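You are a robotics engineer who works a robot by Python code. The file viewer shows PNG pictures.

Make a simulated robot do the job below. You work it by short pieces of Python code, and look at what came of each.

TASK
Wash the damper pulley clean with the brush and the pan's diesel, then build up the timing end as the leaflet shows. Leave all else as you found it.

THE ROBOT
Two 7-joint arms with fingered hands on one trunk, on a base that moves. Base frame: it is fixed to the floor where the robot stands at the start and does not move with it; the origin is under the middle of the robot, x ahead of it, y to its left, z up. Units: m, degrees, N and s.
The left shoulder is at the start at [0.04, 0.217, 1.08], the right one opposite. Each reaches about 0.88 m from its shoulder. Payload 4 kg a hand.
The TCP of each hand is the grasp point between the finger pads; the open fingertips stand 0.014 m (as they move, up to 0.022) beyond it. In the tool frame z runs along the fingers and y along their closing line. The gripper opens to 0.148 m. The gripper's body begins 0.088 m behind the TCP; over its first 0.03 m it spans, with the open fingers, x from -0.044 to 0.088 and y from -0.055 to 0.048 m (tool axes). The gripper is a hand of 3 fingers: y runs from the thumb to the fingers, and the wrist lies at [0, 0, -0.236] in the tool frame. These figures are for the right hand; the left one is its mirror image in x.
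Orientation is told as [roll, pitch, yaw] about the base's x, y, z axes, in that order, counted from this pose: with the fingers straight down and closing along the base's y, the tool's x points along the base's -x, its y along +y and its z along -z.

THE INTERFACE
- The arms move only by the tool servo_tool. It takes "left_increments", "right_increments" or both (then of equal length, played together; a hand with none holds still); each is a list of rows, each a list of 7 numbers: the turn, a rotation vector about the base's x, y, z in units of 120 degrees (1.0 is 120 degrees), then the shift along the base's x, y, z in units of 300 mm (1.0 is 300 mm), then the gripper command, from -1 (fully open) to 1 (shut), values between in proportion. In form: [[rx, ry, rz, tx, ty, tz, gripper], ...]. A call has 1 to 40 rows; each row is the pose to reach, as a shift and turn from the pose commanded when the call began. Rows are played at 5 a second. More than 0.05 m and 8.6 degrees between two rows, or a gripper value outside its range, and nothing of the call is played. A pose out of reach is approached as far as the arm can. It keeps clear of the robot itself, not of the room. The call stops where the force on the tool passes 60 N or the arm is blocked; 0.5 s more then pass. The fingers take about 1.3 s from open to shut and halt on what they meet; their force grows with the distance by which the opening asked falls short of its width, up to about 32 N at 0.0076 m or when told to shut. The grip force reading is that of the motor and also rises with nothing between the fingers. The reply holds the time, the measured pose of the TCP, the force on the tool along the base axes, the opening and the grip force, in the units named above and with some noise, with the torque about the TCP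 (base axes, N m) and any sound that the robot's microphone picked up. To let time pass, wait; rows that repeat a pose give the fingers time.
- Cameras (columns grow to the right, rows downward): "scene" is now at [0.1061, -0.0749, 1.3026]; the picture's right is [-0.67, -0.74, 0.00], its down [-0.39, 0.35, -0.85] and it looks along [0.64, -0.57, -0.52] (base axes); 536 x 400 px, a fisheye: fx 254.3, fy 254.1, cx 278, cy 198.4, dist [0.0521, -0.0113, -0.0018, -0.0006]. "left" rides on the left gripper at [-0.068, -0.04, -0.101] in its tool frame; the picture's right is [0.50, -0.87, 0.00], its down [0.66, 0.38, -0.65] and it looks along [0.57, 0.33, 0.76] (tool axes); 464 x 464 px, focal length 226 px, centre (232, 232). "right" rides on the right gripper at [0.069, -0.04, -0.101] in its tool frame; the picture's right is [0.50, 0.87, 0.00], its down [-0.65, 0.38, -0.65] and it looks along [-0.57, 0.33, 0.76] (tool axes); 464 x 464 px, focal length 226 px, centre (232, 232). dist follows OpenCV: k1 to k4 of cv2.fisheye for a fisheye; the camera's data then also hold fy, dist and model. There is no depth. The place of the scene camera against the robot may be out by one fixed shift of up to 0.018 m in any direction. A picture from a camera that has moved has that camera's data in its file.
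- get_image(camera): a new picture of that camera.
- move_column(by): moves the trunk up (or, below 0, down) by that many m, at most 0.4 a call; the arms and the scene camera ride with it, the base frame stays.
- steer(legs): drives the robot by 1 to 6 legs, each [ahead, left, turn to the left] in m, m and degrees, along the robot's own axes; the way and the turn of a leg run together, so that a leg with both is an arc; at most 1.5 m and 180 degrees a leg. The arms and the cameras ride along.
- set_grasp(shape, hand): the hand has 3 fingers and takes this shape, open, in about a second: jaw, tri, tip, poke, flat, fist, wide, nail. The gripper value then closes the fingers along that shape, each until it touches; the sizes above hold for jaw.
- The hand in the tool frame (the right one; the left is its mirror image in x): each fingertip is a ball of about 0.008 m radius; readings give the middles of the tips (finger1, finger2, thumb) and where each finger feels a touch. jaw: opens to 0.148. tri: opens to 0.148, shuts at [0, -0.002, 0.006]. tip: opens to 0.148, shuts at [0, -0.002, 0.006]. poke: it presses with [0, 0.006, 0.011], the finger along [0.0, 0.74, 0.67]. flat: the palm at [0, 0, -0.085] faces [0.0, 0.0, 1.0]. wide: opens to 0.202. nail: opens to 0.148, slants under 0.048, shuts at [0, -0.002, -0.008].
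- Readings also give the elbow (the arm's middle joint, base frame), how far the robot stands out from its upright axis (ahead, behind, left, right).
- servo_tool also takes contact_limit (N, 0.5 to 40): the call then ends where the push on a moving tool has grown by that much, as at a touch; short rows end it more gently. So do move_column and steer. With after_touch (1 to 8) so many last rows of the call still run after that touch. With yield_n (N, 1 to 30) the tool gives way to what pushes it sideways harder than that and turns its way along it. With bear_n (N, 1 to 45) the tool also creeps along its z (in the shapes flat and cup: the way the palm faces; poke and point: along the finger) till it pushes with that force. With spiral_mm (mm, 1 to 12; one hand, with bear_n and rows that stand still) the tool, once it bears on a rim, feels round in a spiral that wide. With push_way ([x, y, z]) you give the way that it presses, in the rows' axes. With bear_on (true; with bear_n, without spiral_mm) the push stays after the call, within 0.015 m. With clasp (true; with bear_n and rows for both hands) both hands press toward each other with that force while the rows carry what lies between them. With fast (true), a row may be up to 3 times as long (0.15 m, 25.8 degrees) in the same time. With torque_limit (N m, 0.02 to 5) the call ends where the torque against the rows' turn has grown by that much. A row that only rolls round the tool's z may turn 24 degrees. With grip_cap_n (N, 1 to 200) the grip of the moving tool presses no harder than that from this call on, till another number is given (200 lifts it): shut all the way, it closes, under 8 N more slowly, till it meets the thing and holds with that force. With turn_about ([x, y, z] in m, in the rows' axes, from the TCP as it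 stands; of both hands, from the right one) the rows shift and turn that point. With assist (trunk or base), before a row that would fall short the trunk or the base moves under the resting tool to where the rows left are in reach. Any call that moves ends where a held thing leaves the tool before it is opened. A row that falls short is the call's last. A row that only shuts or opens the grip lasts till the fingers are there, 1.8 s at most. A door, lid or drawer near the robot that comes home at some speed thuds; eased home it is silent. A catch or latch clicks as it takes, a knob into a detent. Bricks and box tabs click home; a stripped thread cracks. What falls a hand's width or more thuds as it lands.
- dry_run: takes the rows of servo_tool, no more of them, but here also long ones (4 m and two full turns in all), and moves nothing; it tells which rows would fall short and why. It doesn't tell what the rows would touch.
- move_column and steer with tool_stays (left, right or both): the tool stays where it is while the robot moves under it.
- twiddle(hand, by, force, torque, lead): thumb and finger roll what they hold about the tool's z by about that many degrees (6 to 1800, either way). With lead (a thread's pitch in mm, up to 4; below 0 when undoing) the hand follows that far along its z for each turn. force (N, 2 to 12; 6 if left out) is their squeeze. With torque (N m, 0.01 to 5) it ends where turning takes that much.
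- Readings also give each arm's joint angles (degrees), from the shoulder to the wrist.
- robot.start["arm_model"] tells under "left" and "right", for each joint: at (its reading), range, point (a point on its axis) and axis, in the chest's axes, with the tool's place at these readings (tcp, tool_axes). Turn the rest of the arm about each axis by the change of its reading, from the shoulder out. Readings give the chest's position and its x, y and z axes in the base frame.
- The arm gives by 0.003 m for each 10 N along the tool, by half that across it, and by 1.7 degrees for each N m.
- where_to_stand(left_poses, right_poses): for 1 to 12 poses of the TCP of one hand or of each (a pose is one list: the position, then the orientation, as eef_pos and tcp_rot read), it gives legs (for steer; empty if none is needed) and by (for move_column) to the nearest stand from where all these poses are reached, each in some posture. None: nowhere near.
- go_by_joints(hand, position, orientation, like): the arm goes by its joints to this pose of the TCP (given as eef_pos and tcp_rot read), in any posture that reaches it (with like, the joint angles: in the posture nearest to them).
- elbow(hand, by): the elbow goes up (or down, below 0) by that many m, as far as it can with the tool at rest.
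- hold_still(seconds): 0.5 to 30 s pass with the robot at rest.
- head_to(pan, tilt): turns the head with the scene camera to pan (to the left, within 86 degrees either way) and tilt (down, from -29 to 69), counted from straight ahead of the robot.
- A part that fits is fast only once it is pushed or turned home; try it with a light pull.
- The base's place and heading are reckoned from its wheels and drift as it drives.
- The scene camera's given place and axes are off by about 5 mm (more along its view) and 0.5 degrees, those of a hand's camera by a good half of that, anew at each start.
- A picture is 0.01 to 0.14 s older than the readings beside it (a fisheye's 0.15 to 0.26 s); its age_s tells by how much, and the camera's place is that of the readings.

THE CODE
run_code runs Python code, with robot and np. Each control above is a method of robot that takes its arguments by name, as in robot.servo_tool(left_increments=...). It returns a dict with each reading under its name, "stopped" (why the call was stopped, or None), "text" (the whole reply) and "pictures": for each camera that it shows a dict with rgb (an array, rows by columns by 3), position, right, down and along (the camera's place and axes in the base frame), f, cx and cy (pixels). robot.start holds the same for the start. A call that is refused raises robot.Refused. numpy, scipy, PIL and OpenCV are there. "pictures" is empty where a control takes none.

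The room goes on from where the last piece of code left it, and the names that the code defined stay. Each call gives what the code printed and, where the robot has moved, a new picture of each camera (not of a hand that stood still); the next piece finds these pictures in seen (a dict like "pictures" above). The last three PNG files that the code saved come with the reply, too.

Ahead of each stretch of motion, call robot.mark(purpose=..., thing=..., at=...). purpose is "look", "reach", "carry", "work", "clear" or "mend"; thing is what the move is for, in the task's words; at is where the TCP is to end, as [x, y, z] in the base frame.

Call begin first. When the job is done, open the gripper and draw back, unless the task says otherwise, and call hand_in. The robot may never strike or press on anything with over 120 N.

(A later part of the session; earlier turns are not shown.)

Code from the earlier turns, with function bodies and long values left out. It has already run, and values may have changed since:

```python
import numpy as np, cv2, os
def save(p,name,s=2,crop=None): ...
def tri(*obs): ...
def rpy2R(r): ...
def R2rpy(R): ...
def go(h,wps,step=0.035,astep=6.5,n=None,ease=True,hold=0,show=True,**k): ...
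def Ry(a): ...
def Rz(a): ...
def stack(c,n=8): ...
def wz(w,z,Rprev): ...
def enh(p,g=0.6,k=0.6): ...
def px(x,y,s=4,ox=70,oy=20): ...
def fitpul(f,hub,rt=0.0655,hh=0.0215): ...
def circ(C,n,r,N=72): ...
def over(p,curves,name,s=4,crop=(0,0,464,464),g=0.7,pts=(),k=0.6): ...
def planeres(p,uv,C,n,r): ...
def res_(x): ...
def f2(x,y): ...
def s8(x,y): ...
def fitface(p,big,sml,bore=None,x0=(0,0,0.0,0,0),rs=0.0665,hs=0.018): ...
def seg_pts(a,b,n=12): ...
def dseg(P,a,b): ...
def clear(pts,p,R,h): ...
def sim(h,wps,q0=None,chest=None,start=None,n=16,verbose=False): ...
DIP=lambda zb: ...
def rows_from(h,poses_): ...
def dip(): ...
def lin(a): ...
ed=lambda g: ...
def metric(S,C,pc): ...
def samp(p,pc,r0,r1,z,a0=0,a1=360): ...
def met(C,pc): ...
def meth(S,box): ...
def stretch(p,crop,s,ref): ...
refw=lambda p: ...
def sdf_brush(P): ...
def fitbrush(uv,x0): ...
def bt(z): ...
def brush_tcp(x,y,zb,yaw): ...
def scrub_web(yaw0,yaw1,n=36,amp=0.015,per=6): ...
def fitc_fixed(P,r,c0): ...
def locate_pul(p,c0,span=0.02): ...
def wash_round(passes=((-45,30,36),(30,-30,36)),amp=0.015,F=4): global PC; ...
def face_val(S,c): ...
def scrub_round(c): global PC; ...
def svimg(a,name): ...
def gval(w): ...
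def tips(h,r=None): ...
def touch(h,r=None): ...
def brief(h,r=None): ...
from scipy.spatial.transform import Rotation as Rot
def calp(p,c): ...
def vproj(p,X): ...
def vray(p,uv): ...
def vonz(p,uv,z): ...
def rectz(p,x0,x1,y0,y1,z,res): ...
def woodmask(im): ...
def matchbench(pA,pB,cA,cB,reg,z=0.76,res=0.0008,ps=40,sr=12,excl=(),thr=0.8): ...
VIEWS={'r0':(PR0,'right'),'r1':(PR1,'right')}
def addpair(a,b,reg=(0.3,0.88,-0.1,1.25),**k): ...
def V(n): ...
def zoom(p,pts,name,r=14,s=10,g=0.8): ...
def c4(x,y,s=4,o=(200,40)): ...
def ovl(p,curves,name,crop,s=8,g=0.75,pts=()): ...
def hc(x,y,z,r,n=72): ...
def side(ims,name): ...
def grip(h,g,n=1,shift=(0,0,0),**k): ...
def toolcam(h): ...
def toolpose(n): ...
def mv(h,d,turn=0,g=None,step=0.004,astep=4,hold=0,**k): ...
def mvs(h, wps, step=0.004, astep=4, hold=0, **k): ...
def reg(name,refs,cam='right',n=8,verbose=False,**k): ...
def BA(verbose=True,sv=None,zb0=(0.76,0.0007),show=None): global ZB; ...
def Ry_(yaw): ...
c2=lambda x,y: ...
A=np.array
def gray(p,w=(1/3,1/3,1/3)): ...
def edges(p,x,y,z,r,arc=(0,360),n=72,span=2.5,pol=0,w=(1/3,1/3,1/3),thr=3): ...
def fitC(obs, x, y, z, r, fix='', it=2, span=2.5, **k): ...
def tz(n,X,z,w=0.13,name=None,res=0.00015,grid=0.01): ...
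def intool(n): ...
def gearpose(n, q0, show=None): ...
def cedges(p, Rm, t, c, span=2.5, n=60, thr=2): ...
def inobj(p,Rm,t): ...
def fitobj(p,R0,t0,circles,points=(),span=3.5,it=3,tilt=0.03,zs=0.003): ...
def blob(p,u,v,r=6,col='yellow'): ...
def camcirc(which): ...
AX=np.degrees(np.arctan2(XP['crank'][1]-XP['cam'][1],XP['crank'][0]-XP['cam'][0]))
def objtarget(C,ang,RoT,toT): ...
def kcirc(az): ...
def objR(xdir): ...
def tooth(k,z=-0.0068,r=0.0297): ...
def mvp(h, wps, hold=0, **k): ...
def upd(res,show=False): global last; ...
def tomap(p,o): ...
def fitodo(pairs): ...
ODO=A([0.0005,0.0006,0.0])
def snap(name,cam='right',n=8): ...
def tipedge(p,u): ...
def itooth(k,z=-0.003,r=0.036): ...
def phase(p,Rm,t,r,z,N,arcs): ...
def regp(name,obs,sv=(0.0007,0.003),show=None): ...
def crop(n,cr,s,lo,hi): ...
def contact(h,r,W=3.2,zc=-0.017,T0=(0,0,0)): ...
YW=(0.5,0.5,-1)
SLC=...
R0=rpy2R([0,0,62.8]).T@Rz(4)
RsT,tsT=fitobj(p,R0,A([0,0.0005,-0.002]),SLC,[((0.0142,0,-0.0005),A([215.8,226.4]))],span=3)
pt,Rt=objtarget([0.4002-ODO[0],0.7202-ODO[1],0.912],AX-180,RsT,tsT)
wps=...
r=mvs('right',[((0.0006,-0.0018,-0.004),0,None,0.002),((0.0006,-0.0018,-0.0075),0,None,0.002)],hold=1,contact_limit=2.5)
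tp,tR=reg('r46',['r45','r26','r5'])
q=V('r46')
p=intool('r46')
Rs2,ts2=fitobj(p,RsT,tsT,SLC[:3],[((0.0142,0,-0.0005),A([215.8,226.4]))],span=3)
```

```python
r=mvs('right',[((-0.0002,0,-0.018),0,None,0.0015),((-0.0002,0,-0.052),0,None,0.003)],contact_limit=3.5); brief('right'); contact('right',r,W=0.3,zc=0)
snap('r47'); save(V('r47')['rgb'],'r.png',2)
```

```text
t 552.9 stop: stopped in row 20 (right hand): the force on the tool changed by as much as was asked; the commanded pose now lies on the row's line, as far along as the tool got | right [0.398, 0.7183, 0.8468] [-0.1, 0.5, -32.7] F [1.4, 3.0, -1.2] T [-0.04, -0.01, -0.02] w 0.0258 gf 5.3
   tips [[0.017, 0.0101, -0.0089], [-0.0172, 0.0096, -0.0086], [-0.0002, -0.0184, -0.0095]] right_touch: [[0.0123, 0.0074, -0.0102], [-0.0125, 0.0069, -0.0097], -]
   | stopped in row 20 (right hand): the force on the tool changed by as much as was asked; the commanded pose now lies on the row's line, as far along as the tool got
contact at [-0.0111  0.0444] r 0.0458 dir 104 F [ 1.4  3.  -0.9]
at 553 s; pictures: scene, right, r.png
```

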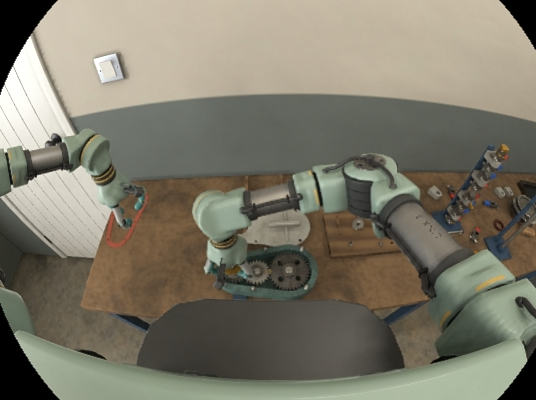

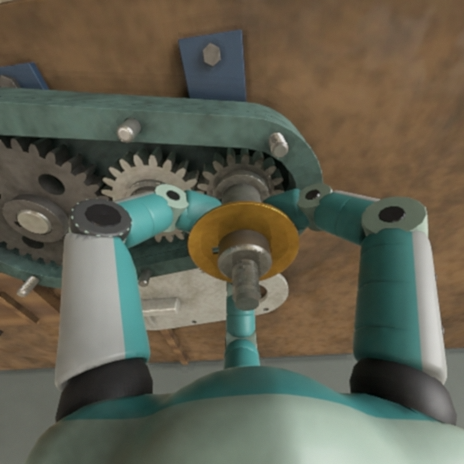

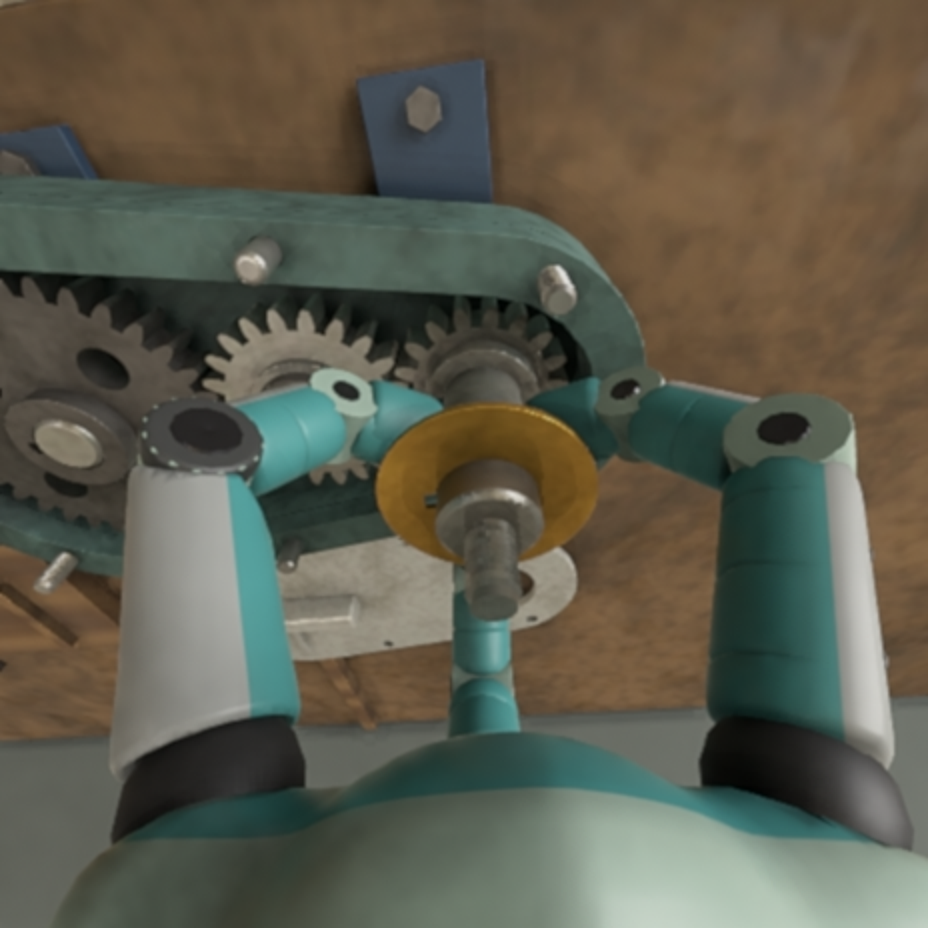

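```python
tp,tR=reg('r47',['r45','r26','r5']); q=V('r47')
Rs,ts=fitobj(q,Rz(-87),A([0.4001,0.7201,0.869]),[(0,0,0,0.0284,-1,(-140,75),YW),(0,0,0,0.0284,-1,(115,220),YW)],[((0.0145,0,-0.0005),A([215.5,250.3]))],span=4,tilt=0.1)
def key(ang,z0=0.8225,z1=0.868,w=0.002,r=0.0147):
    Rk=Rz(ang); P=A([[0.0123,-w,z0],[0.0123,-w,z1],[r,-w,z1],[r,-w,z0],[r,-w,z1],[r,w,z1],[r,w,z0],[r,w,z1],[0.0123,w,z1],[0.0123,w,z0]])
    return P@Rk.T+[0.4001,0.7201,0]
side([ovl(q,[key(-86.7)],None,(200,225,260,275),12,g=0.6,pts=[ts+Rs@A([0.0145,0,0])]),ovl(q,[],None,(200,225,260,275),12,g=0.6)],'a.png')
tp23=reg('r23',['r19','r12','r4']); 
VIEWS['l13']=(VIEWS['l13'][0],'left'); regp('l13',{'dowF':A(c2(353,180)),'cam':A(c2(838,211)),'stud2':A(c2(357,656)),'dowN':A(c2(556,591))})
side([ovl(V('r23'),[key(-86.7,0.8012)],None,(280,262,335,335),10,g=0.5),ovl(V('l13'),[key(-86.7)],None,(130,245,195,325),9,g=0.7)],'b.png')
```

```text
r47 matches [80, 80, 80] corr mm [-0.89  0.03 -0.14] deg [-0.05  0.02  0.02] rms 0.49
fit n [59, 60] t [0.4013 0.7197 0.8675] axis [-0.0057 -0.0107  0.9999] xdir -84.3 sd [0.24 0.08 0.25] [0.33 0.41 0.91]
r23 matches [80, 80, 59] corr mm [0.81 0.19 0.71] deg [-0.08  0.1   0.06] rms 0.31
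l13 corr mm [ 0.9  -0.23 -0.58] deg [-0.09 -0.02  0.27] res px [-0.  -0.8 -0.1  0.7  0.3 -0.1  0.2  0.4]
at 553 s; pictures: a.png, b.png
```

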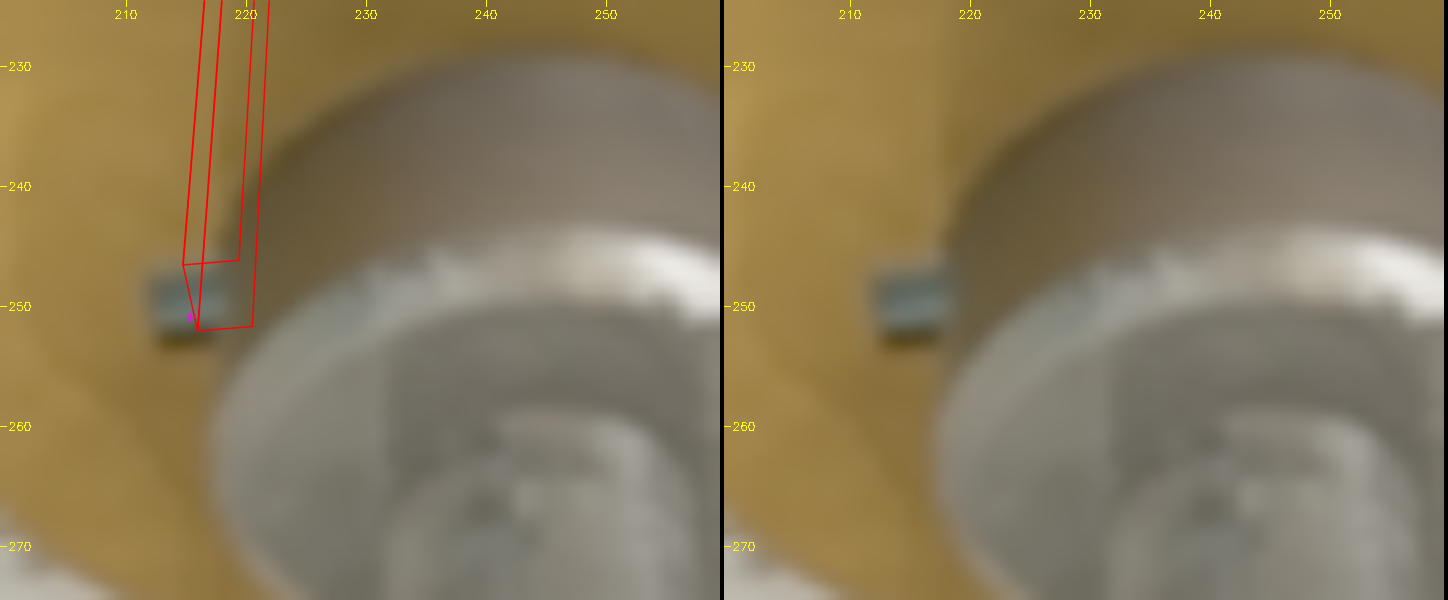

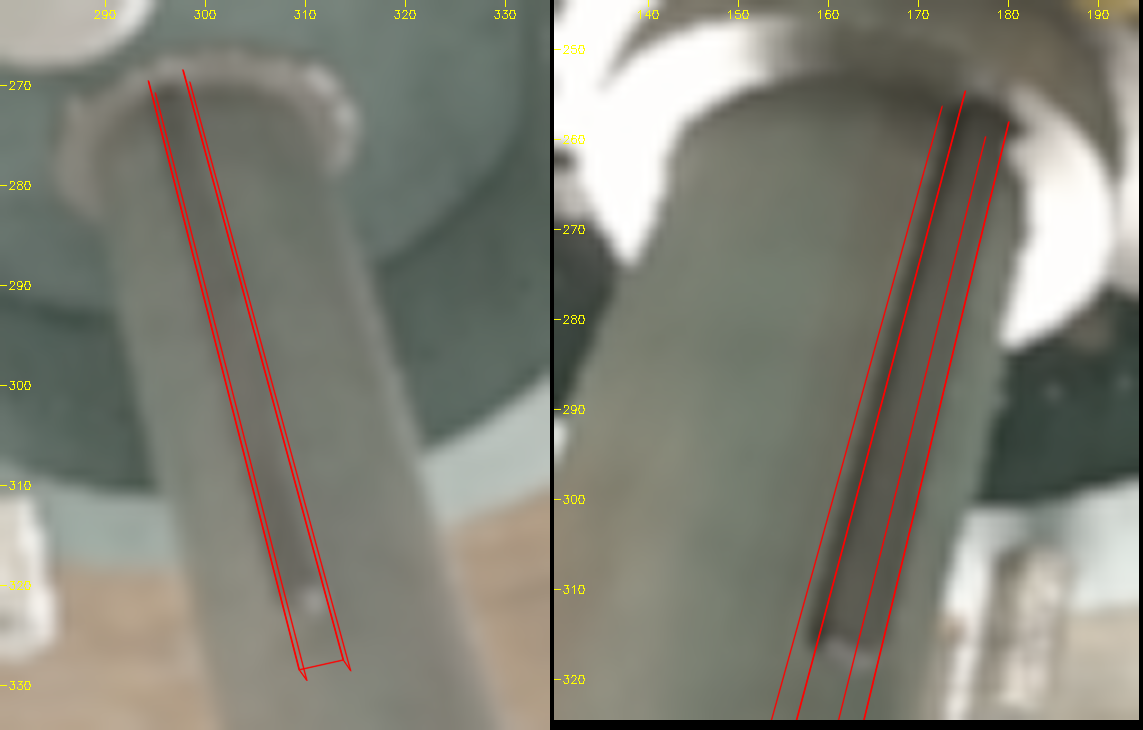

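```python
robot.mark(purpose="mend",thing="oil slinger",at=[0.3995,0.7195,0.838])
r=mvs('right',[((0.0012,0.0008,0),0,gval(0.036),0.002),((0.0012,0.0008,-0.001),-2.2,None,0.002),((0.0012,0.0008,-0.0085),-2.2,None,0.0015)],hold=2); brief('right')
tp,tR=reg('r48',['r47','r45','r26']); q=V('r48'); save(q['rgb'],'r.png',2)
ovl(q,[key(-86.7,z1=0.862)],'a.png',(180,190,305,295),8,g=0.6)
```

```text
t 554.8 stop: None | right [0.4002, 0.7186, 0.838] [-0.3, 0.6, -34.5] F [0.9, 0.1, 0.2] T [0.0, -0.04, -0.01] w 0.0357 gf 0.0
   tips [[0.023, 0.0133, -0.0074], [-0.0227, 0.0135, -0.0075], [-0.0002, -0.0257, -0.0074]] right no touch
r48 matches [80, 80, 80] corr mm [-0.78  0.18  0.35] deg [-0.01 -0.08 -0.01] rms 0.35
at 555 s; pictures: scene, right, r.png, a.png
```

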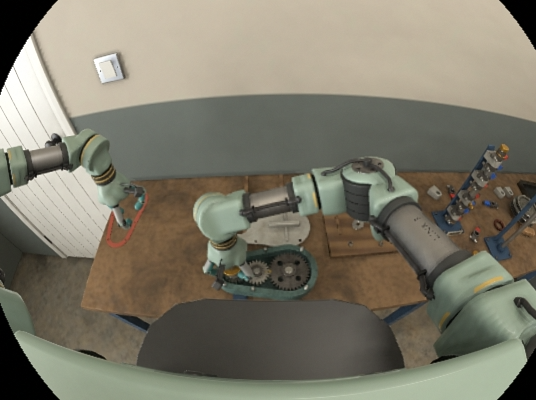

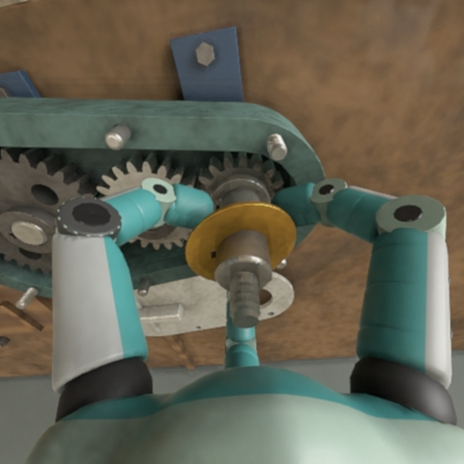

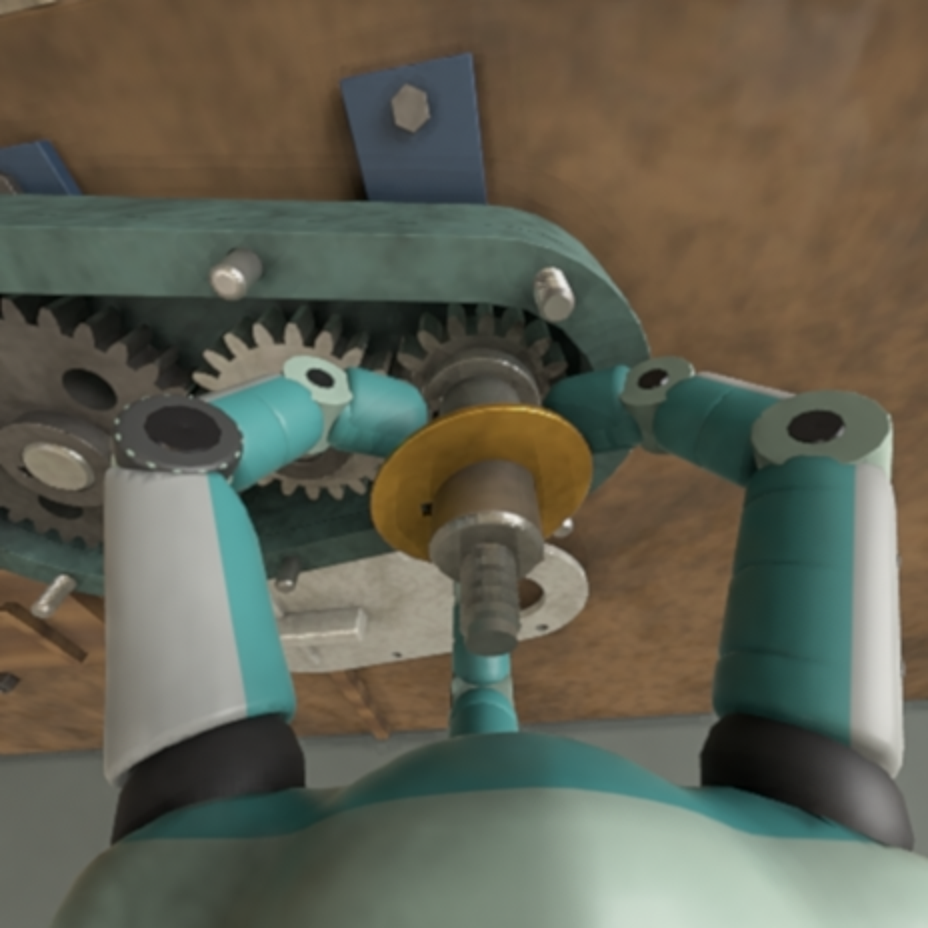

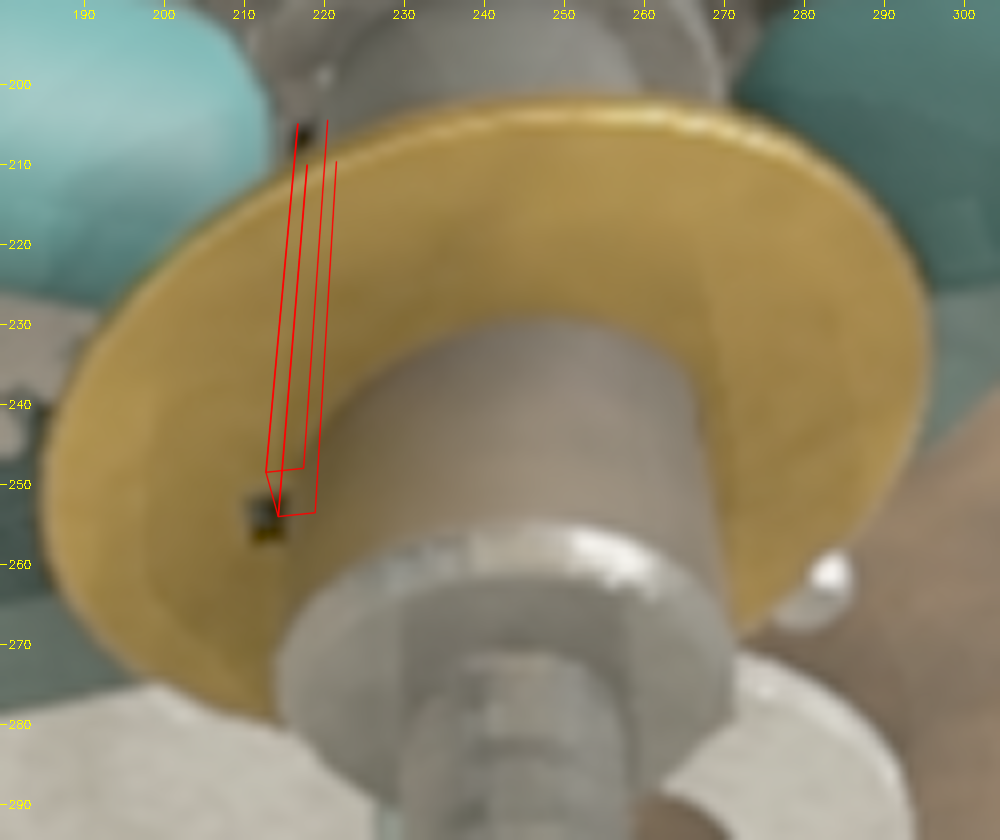

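```python
R0=Rot.from_rotvec(np.radians([-11,0,0])).as_matrix()@Rz(-86)
Rs,ts=fitobj(q,R0,A([0.4003,0.7203,0.8605]),[(0,0,0,0.0284,-1,(-130,60),YW),(0,0,0,0.0284,-1,(135,230),YW)],[((0.0148,0,-0.0),A([212.6,254.2]))],span=5,tilt=0.2,it=4)
VIEWS['r48']=(tomap(stack('right',24),ODO),'right'); q=V('r48')
def slot(Rs,ts,w=0.0025,r=0.0158): return A([[0.0125,-w,0],[r,-w,0],[r,w,0],[0.0125,w,0]])@Rs.T+ts
side([ovl(q,[hc(0,0,0,0.0284)@Rs.T+ts,slot(Rs,ts),hc(0,0,0,0.0129)@Rs.T+ts,key(-86.7,z1=0.862)],None,(180,190,305,295),6,g=0.6),crop('r48',(200,240,230,270),20,10,150)],'a.png')
s4=snap('s4','scene',16); save(s4['rgb'],'s.png',14,crop=(200,235,270,300))
# the key's top from side views
side([crop('l13',(148,300,178,330),14,20,160),crop('r33',(315,290,345,320),14,10,120),crop('r23',(295,305,325,335),14,20,120)],'b.png')
```

```text
fit n [58, 60] t [0.4009 0.7199 0.8609] axis [0.0678 0.1884 0.9798] xdir -88.7 sd [0.24 0.08 0.26] [0.32 0.46 0.98]
at 555 s; pictures: a.png, s.png, b.png
```

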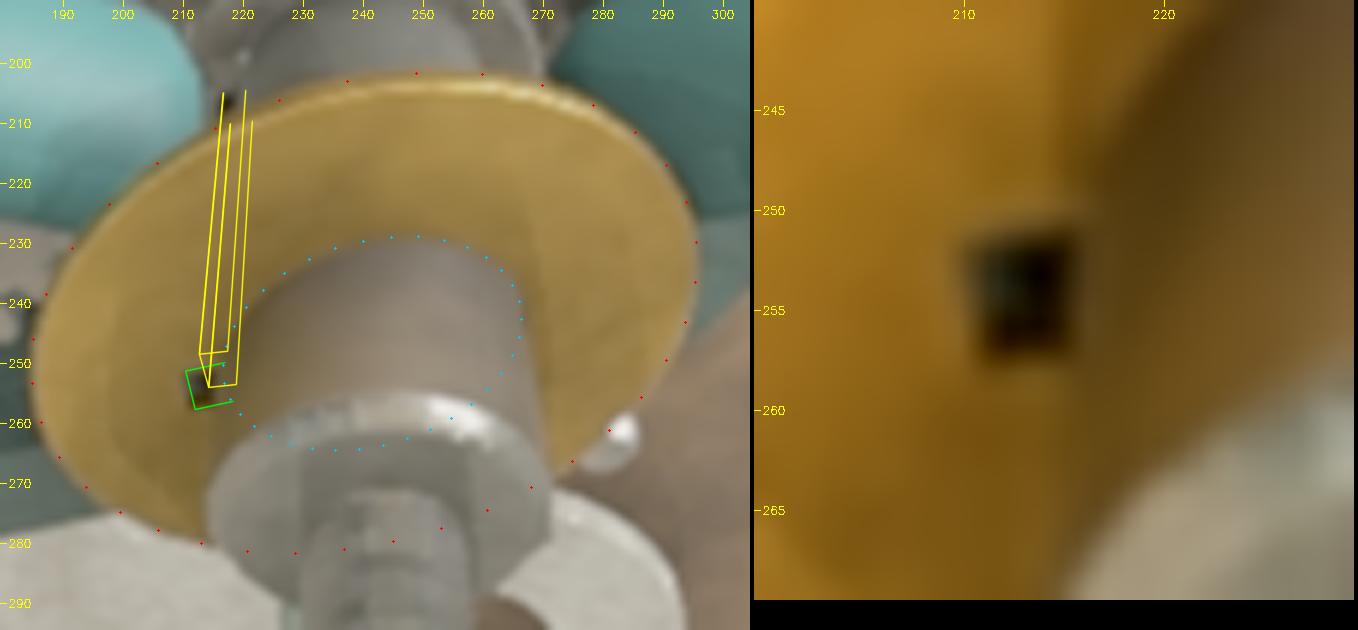

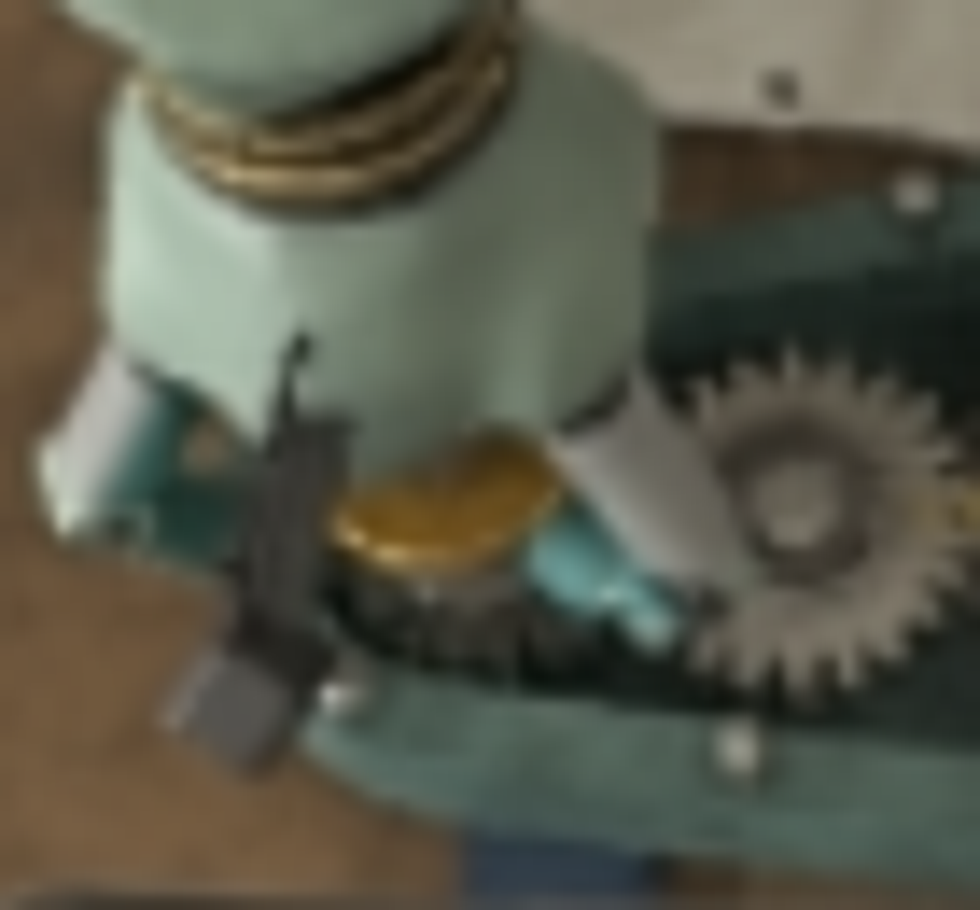

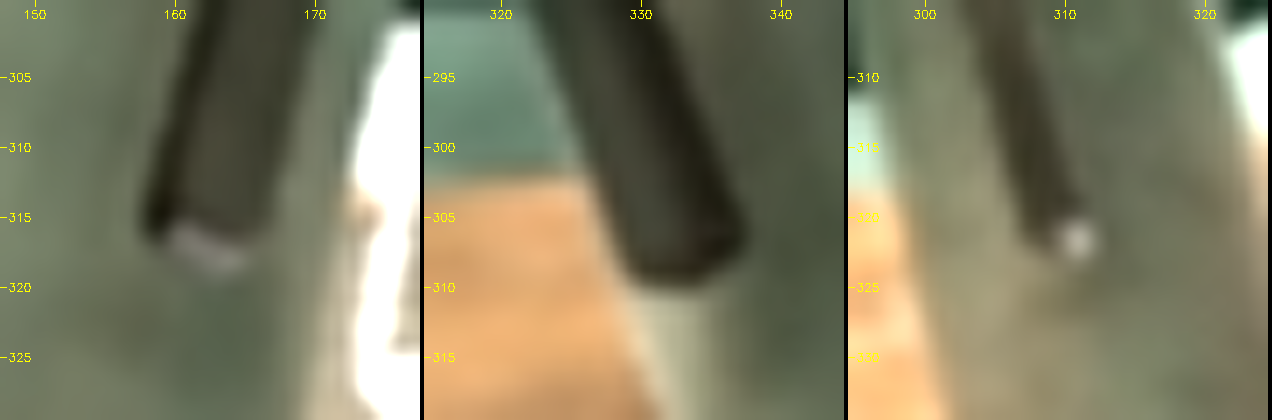

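```python
r=mvs('right',[((0,0.0008,0.005),0,None,0.0025),((0,0.0008,0.005),6,None,0.002)],astep=0.75,hold=1); brief('right')
tp,tR=reg('r49',['r47','r45','r26']); q=V('r49')
Rs,ts=fitobj(q,Rz(-86),A([0.4003,0.7203,0.862]),[(0,0,0,0.0284,-1,(-130,60),YW),(0,0,0,0.0284,-1,(135,230),YW)],[],span=7,tilt=0.2,it=5)
side([ovl(q,[hc(0,0,0,0.0284)@Rs.T+ts,key(-86.7,z1=0.862)],None,(180,190,305,295),6,g=0.6),crop('r49',(200,228,236,264),17,10,150)],'a.png')
```

```text
t 557.5 stop: None | right [0.4003, 0.7203, 0.8442] [-0.3, 0.5, -28.9] F [-0.7, -1.2, -0.7] T [-0.02, 0.01, 0.0] w 0.0357 gf 0.0
   tips [[0.023, 0.0133, -0.0074], [-0.0227, 0.0135, -0.0075], [-0.0002, -0.0257, -0.0074]] right no touch
r49 matches [80, 80, 80] corr mm [ 1.02 -0.33 -0.28] deg [-0.02 -0.07  0.09] rms 0.3
fit n [60, 60] t [0.4011 0.7195 0.8626] axis [0.0054 0.0473 0.9989] xdir -86.0 sd [0.23 0.09 0.27] [ 0.35  0.82 28.6 ]
at 557 s; pictures: scene, right, a.png
```

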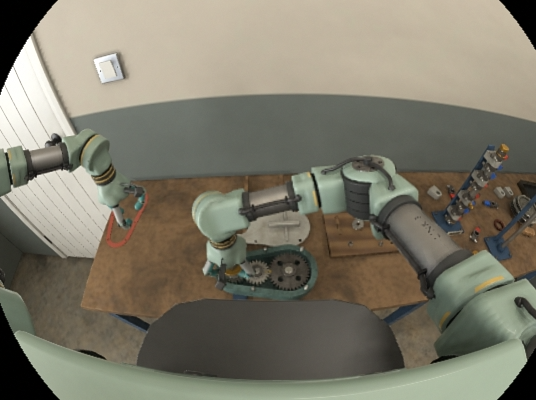

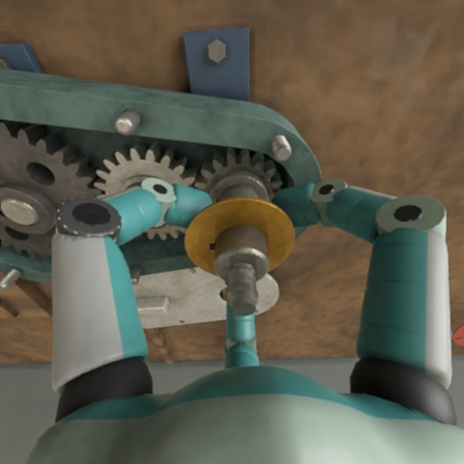

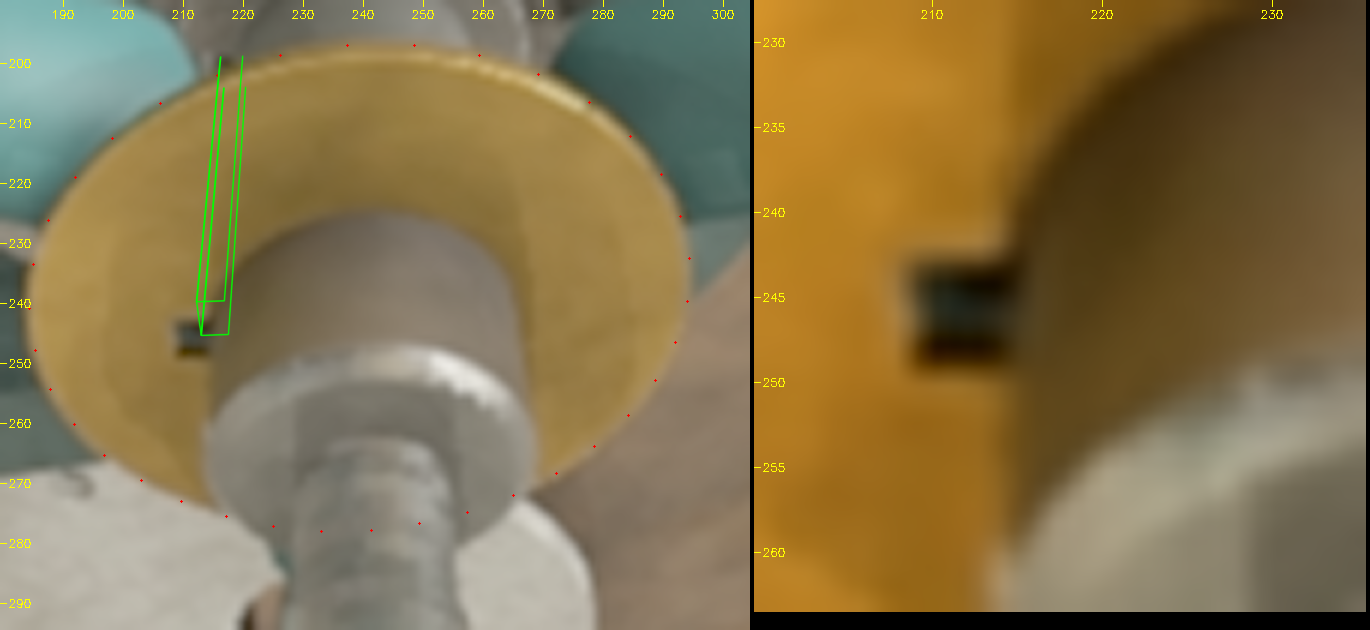

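```python
r=mvs('right',[((0,0,-0.001),0,None,0.002),((0,0,-0.001),-9,None,0.002)],astep=0.6,hold=1); brief('right')
tp,tR=reg('r50',['r47','r45','r26']); q=V('r50')
Rs,ts=fitobj(q,Rz(-86),A([0.4003,0.7203,0.861]),[(0,0,0,0.0284,-1,(-130,60),YW),(0,0,0,0.0284,-1,(135,230),YW)],[],span=7,tilt=0.2,it=5)
side([ovl(q,[hc(0,0,0,0.0284)@Rs.T+ts,key(-86.7,z1=0.862)],None,(180,190,305,295),6,g=0.6),crop('r50',(200,228,236,264),17,10,150)],'a.png')
```

```text
t 561.1 stop: None | right [0.3998, 0.7202, 0.8424] [-0.2, 0.8, -38.0] F [0.1, 0.3, -0.2] T [0.01, -0.04, 0.04] w 0.0357 gf 0.1
   tips [[0.023, 0.0133, -0.0074], [-0.0227, 0.0135, -0.0075], [-0.0002, -0.0257, -0.0074]] right no touch
r50 matches [80, 80, 74] corr mm [-0.12  0.64 -0.83] deg [0.02 0.02 0.06] rms 0.41
fit n [57, 60] t [0.4014 0.7197 0.8618] axis [0.0505 0.1091 0.9927] xdir -86.0 sd [0.24 0.08 0.26] [ 0.78  1.61 28.41]
at 561 s; pictures: scene, right, a.png
```

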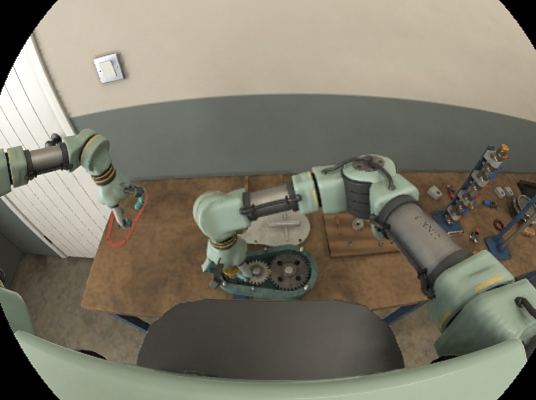

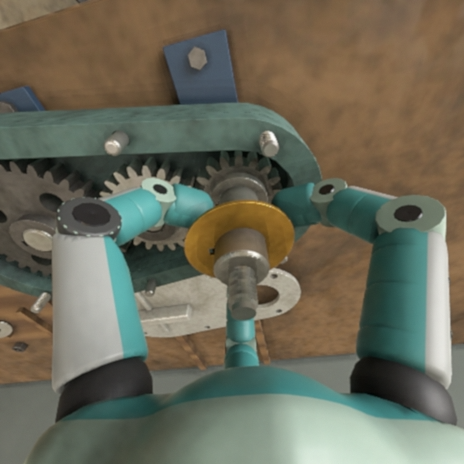

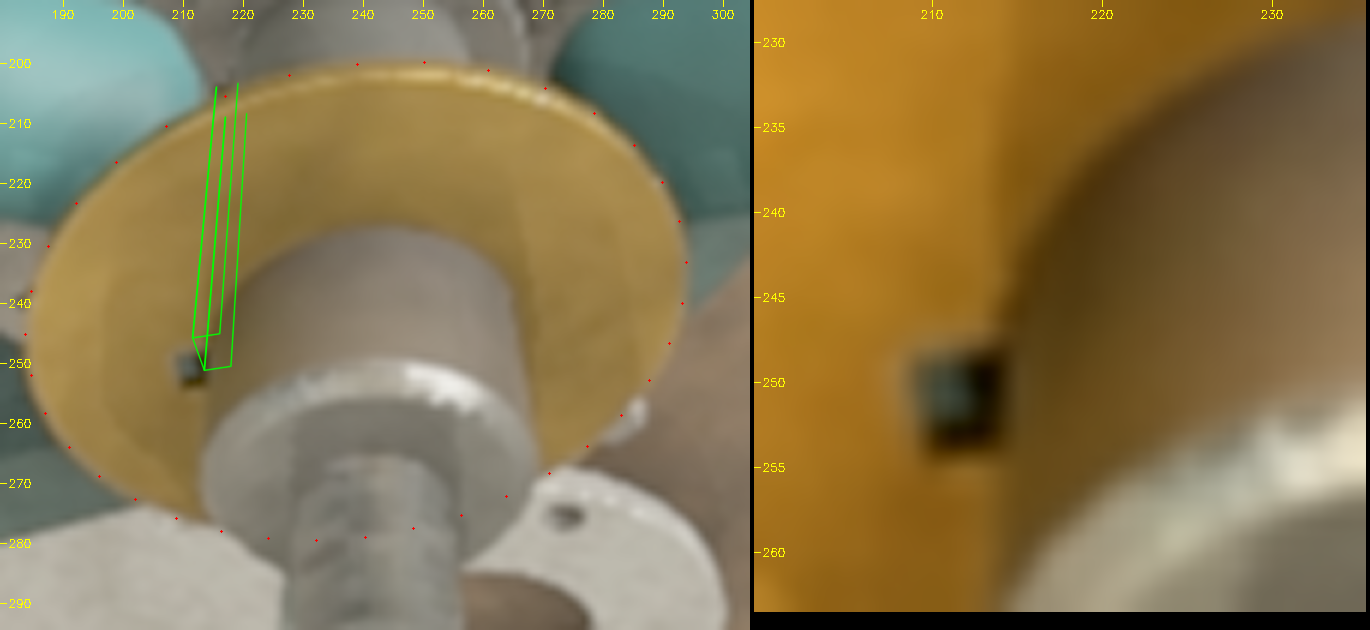

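```python
C0=A([0.4001,0.7201])
for n,uv in(('r48',(212.9,254.4)),('r49',(211.9,246.1)),('r50',(211.5,251.2))):
    o=[]
    for z in(0.8635,0.8645,0.8655):
        X=vonz(V(n),uv,z)[0][:2]-C0; o.append((z,round(np.degrees(np.arctan2(X[1],X[0])),1),round(np.hypot(*X),4)))
    print(n,o, 'shoulder',fitC([(V(n),(60,290))],0.4001,0.7201,0.8795,0.0112,fix='z',pol=0,span=3,it=2)[0])
reg('r33',['r32','r34','r26']);
print(tri((V('l13'),162.2,317.2),(V('r33'),332.8,308.2),(V('r23'),310.0,321.7)))
side([ovl(V('l13'),[key(-86.7,z1=0.8625,r=0.0142)],None,(148,295,178,330),14,g=0.6),ovl(V('r33'),[key(-86.7,z1=0.8625,r=0.0142)],None,(315,285,345,320),14,g=0.5),ovl(V('r23'),[key(-86.7,z1=0.8625,r=0.0142)],None,(295,300,325,335),14,g=0.5)],'b.png')
```

```text
r48 [(0.8635, np.float64(-84.3), np.float64(0.0151)), (0.8645, np.float64(-88.1), np.float64(0.0148)), (0.8655, np.float64(-92.1), np.float64(0.0146))] shoulder [0.4026 0.7203 0.8795 0.0122]
r49 [(0.8635, np.float64(-82.7), np.float64(0.0151)), (0.8645, np.float64(-86.3), np.float64(0.0149)), (0.8655, np.float64(-90.0), np.float64(0.0148))] shoulder [0.3999 0.7223 0.8795 0.0103]
r50 [(0.8635, np.float64(-85.4), np.float64(0.0153)), (0.8645, np.float64(-89.0), np.float64(0.015)), (0.8655, np.float64(-92.8), np.float64(0.0147))] shoulder [0.4018 0.7202 0.8795 0.0115]
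r33 matches [80, 80, 77] corr mm [1.32 0.13 0.46] deg [-0.04  0.07  0.05] rms 0.37
(array([0.4008, 0.7055, 0.8624]), [0.0004, 0.0001, 0.0003])
at 561 s; pictures: b.png
```

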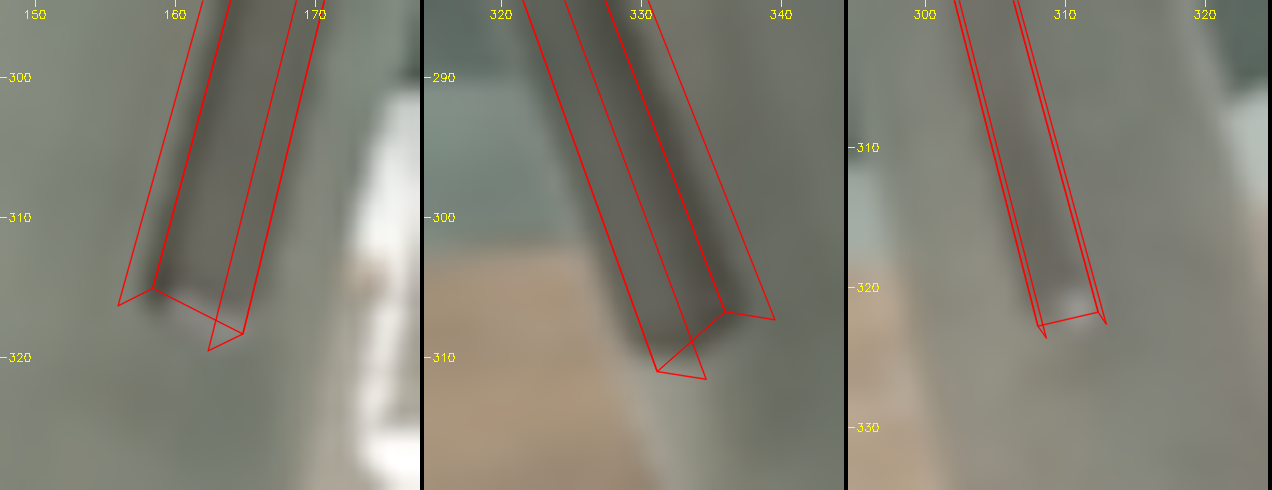

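```python
robot.mark(purpose="mend",thing="oil slinger",at=[0.3997,0.7195,0.866])
r=mvs('right',[((0,-0.0005,0.002),0,gval(0.055),0.002),((0,-0.0005,0.003),0,gval(0.070),0.002),((0,-0.0005,0.004),0,gval(0.070),0.002),((0,-0.0005,0.043),6,None,0.012),((0,-0.0005,0.042),24,gval(0.05),0.01),((0,-0.0005,0.034),41,gval(0.037),0.01)],astep=6,hold=1); brief('right')
tp,tR=reg('r51',['r34','r38','r45','r26']); q=V('r51'); save(q['rgb'],'r.png',2); print(tp)
ovl(q,[key(-86.7,z1=0.862)],'a.png',(180,150,305,275),7,g=0.6)
```

```text
t 564.9 stop: None | right [0.4006, 0.7183, 0.8773] [-0.5, 0.8, 3.0] F [-0.1, -0.2, -0.8] T [-0.03, 0.0, 0.0] w 0.0367 gf 0.0
   tips [[0.0207, 0.0136, -0.0086], [-0.0211, 0.0113, -0.0092], [-0.0001, -0.0264, -0.0098]] right no touch
r51 matches [80, 49, 80, 80] corr mm [-0.12  0.03 -0.07] deg [-0.01 -0.07  0.02] rms 0.35
[0.4015 0.7199 0.8769]
at 565 s; pictures: scene, right, r.png, a.png
```

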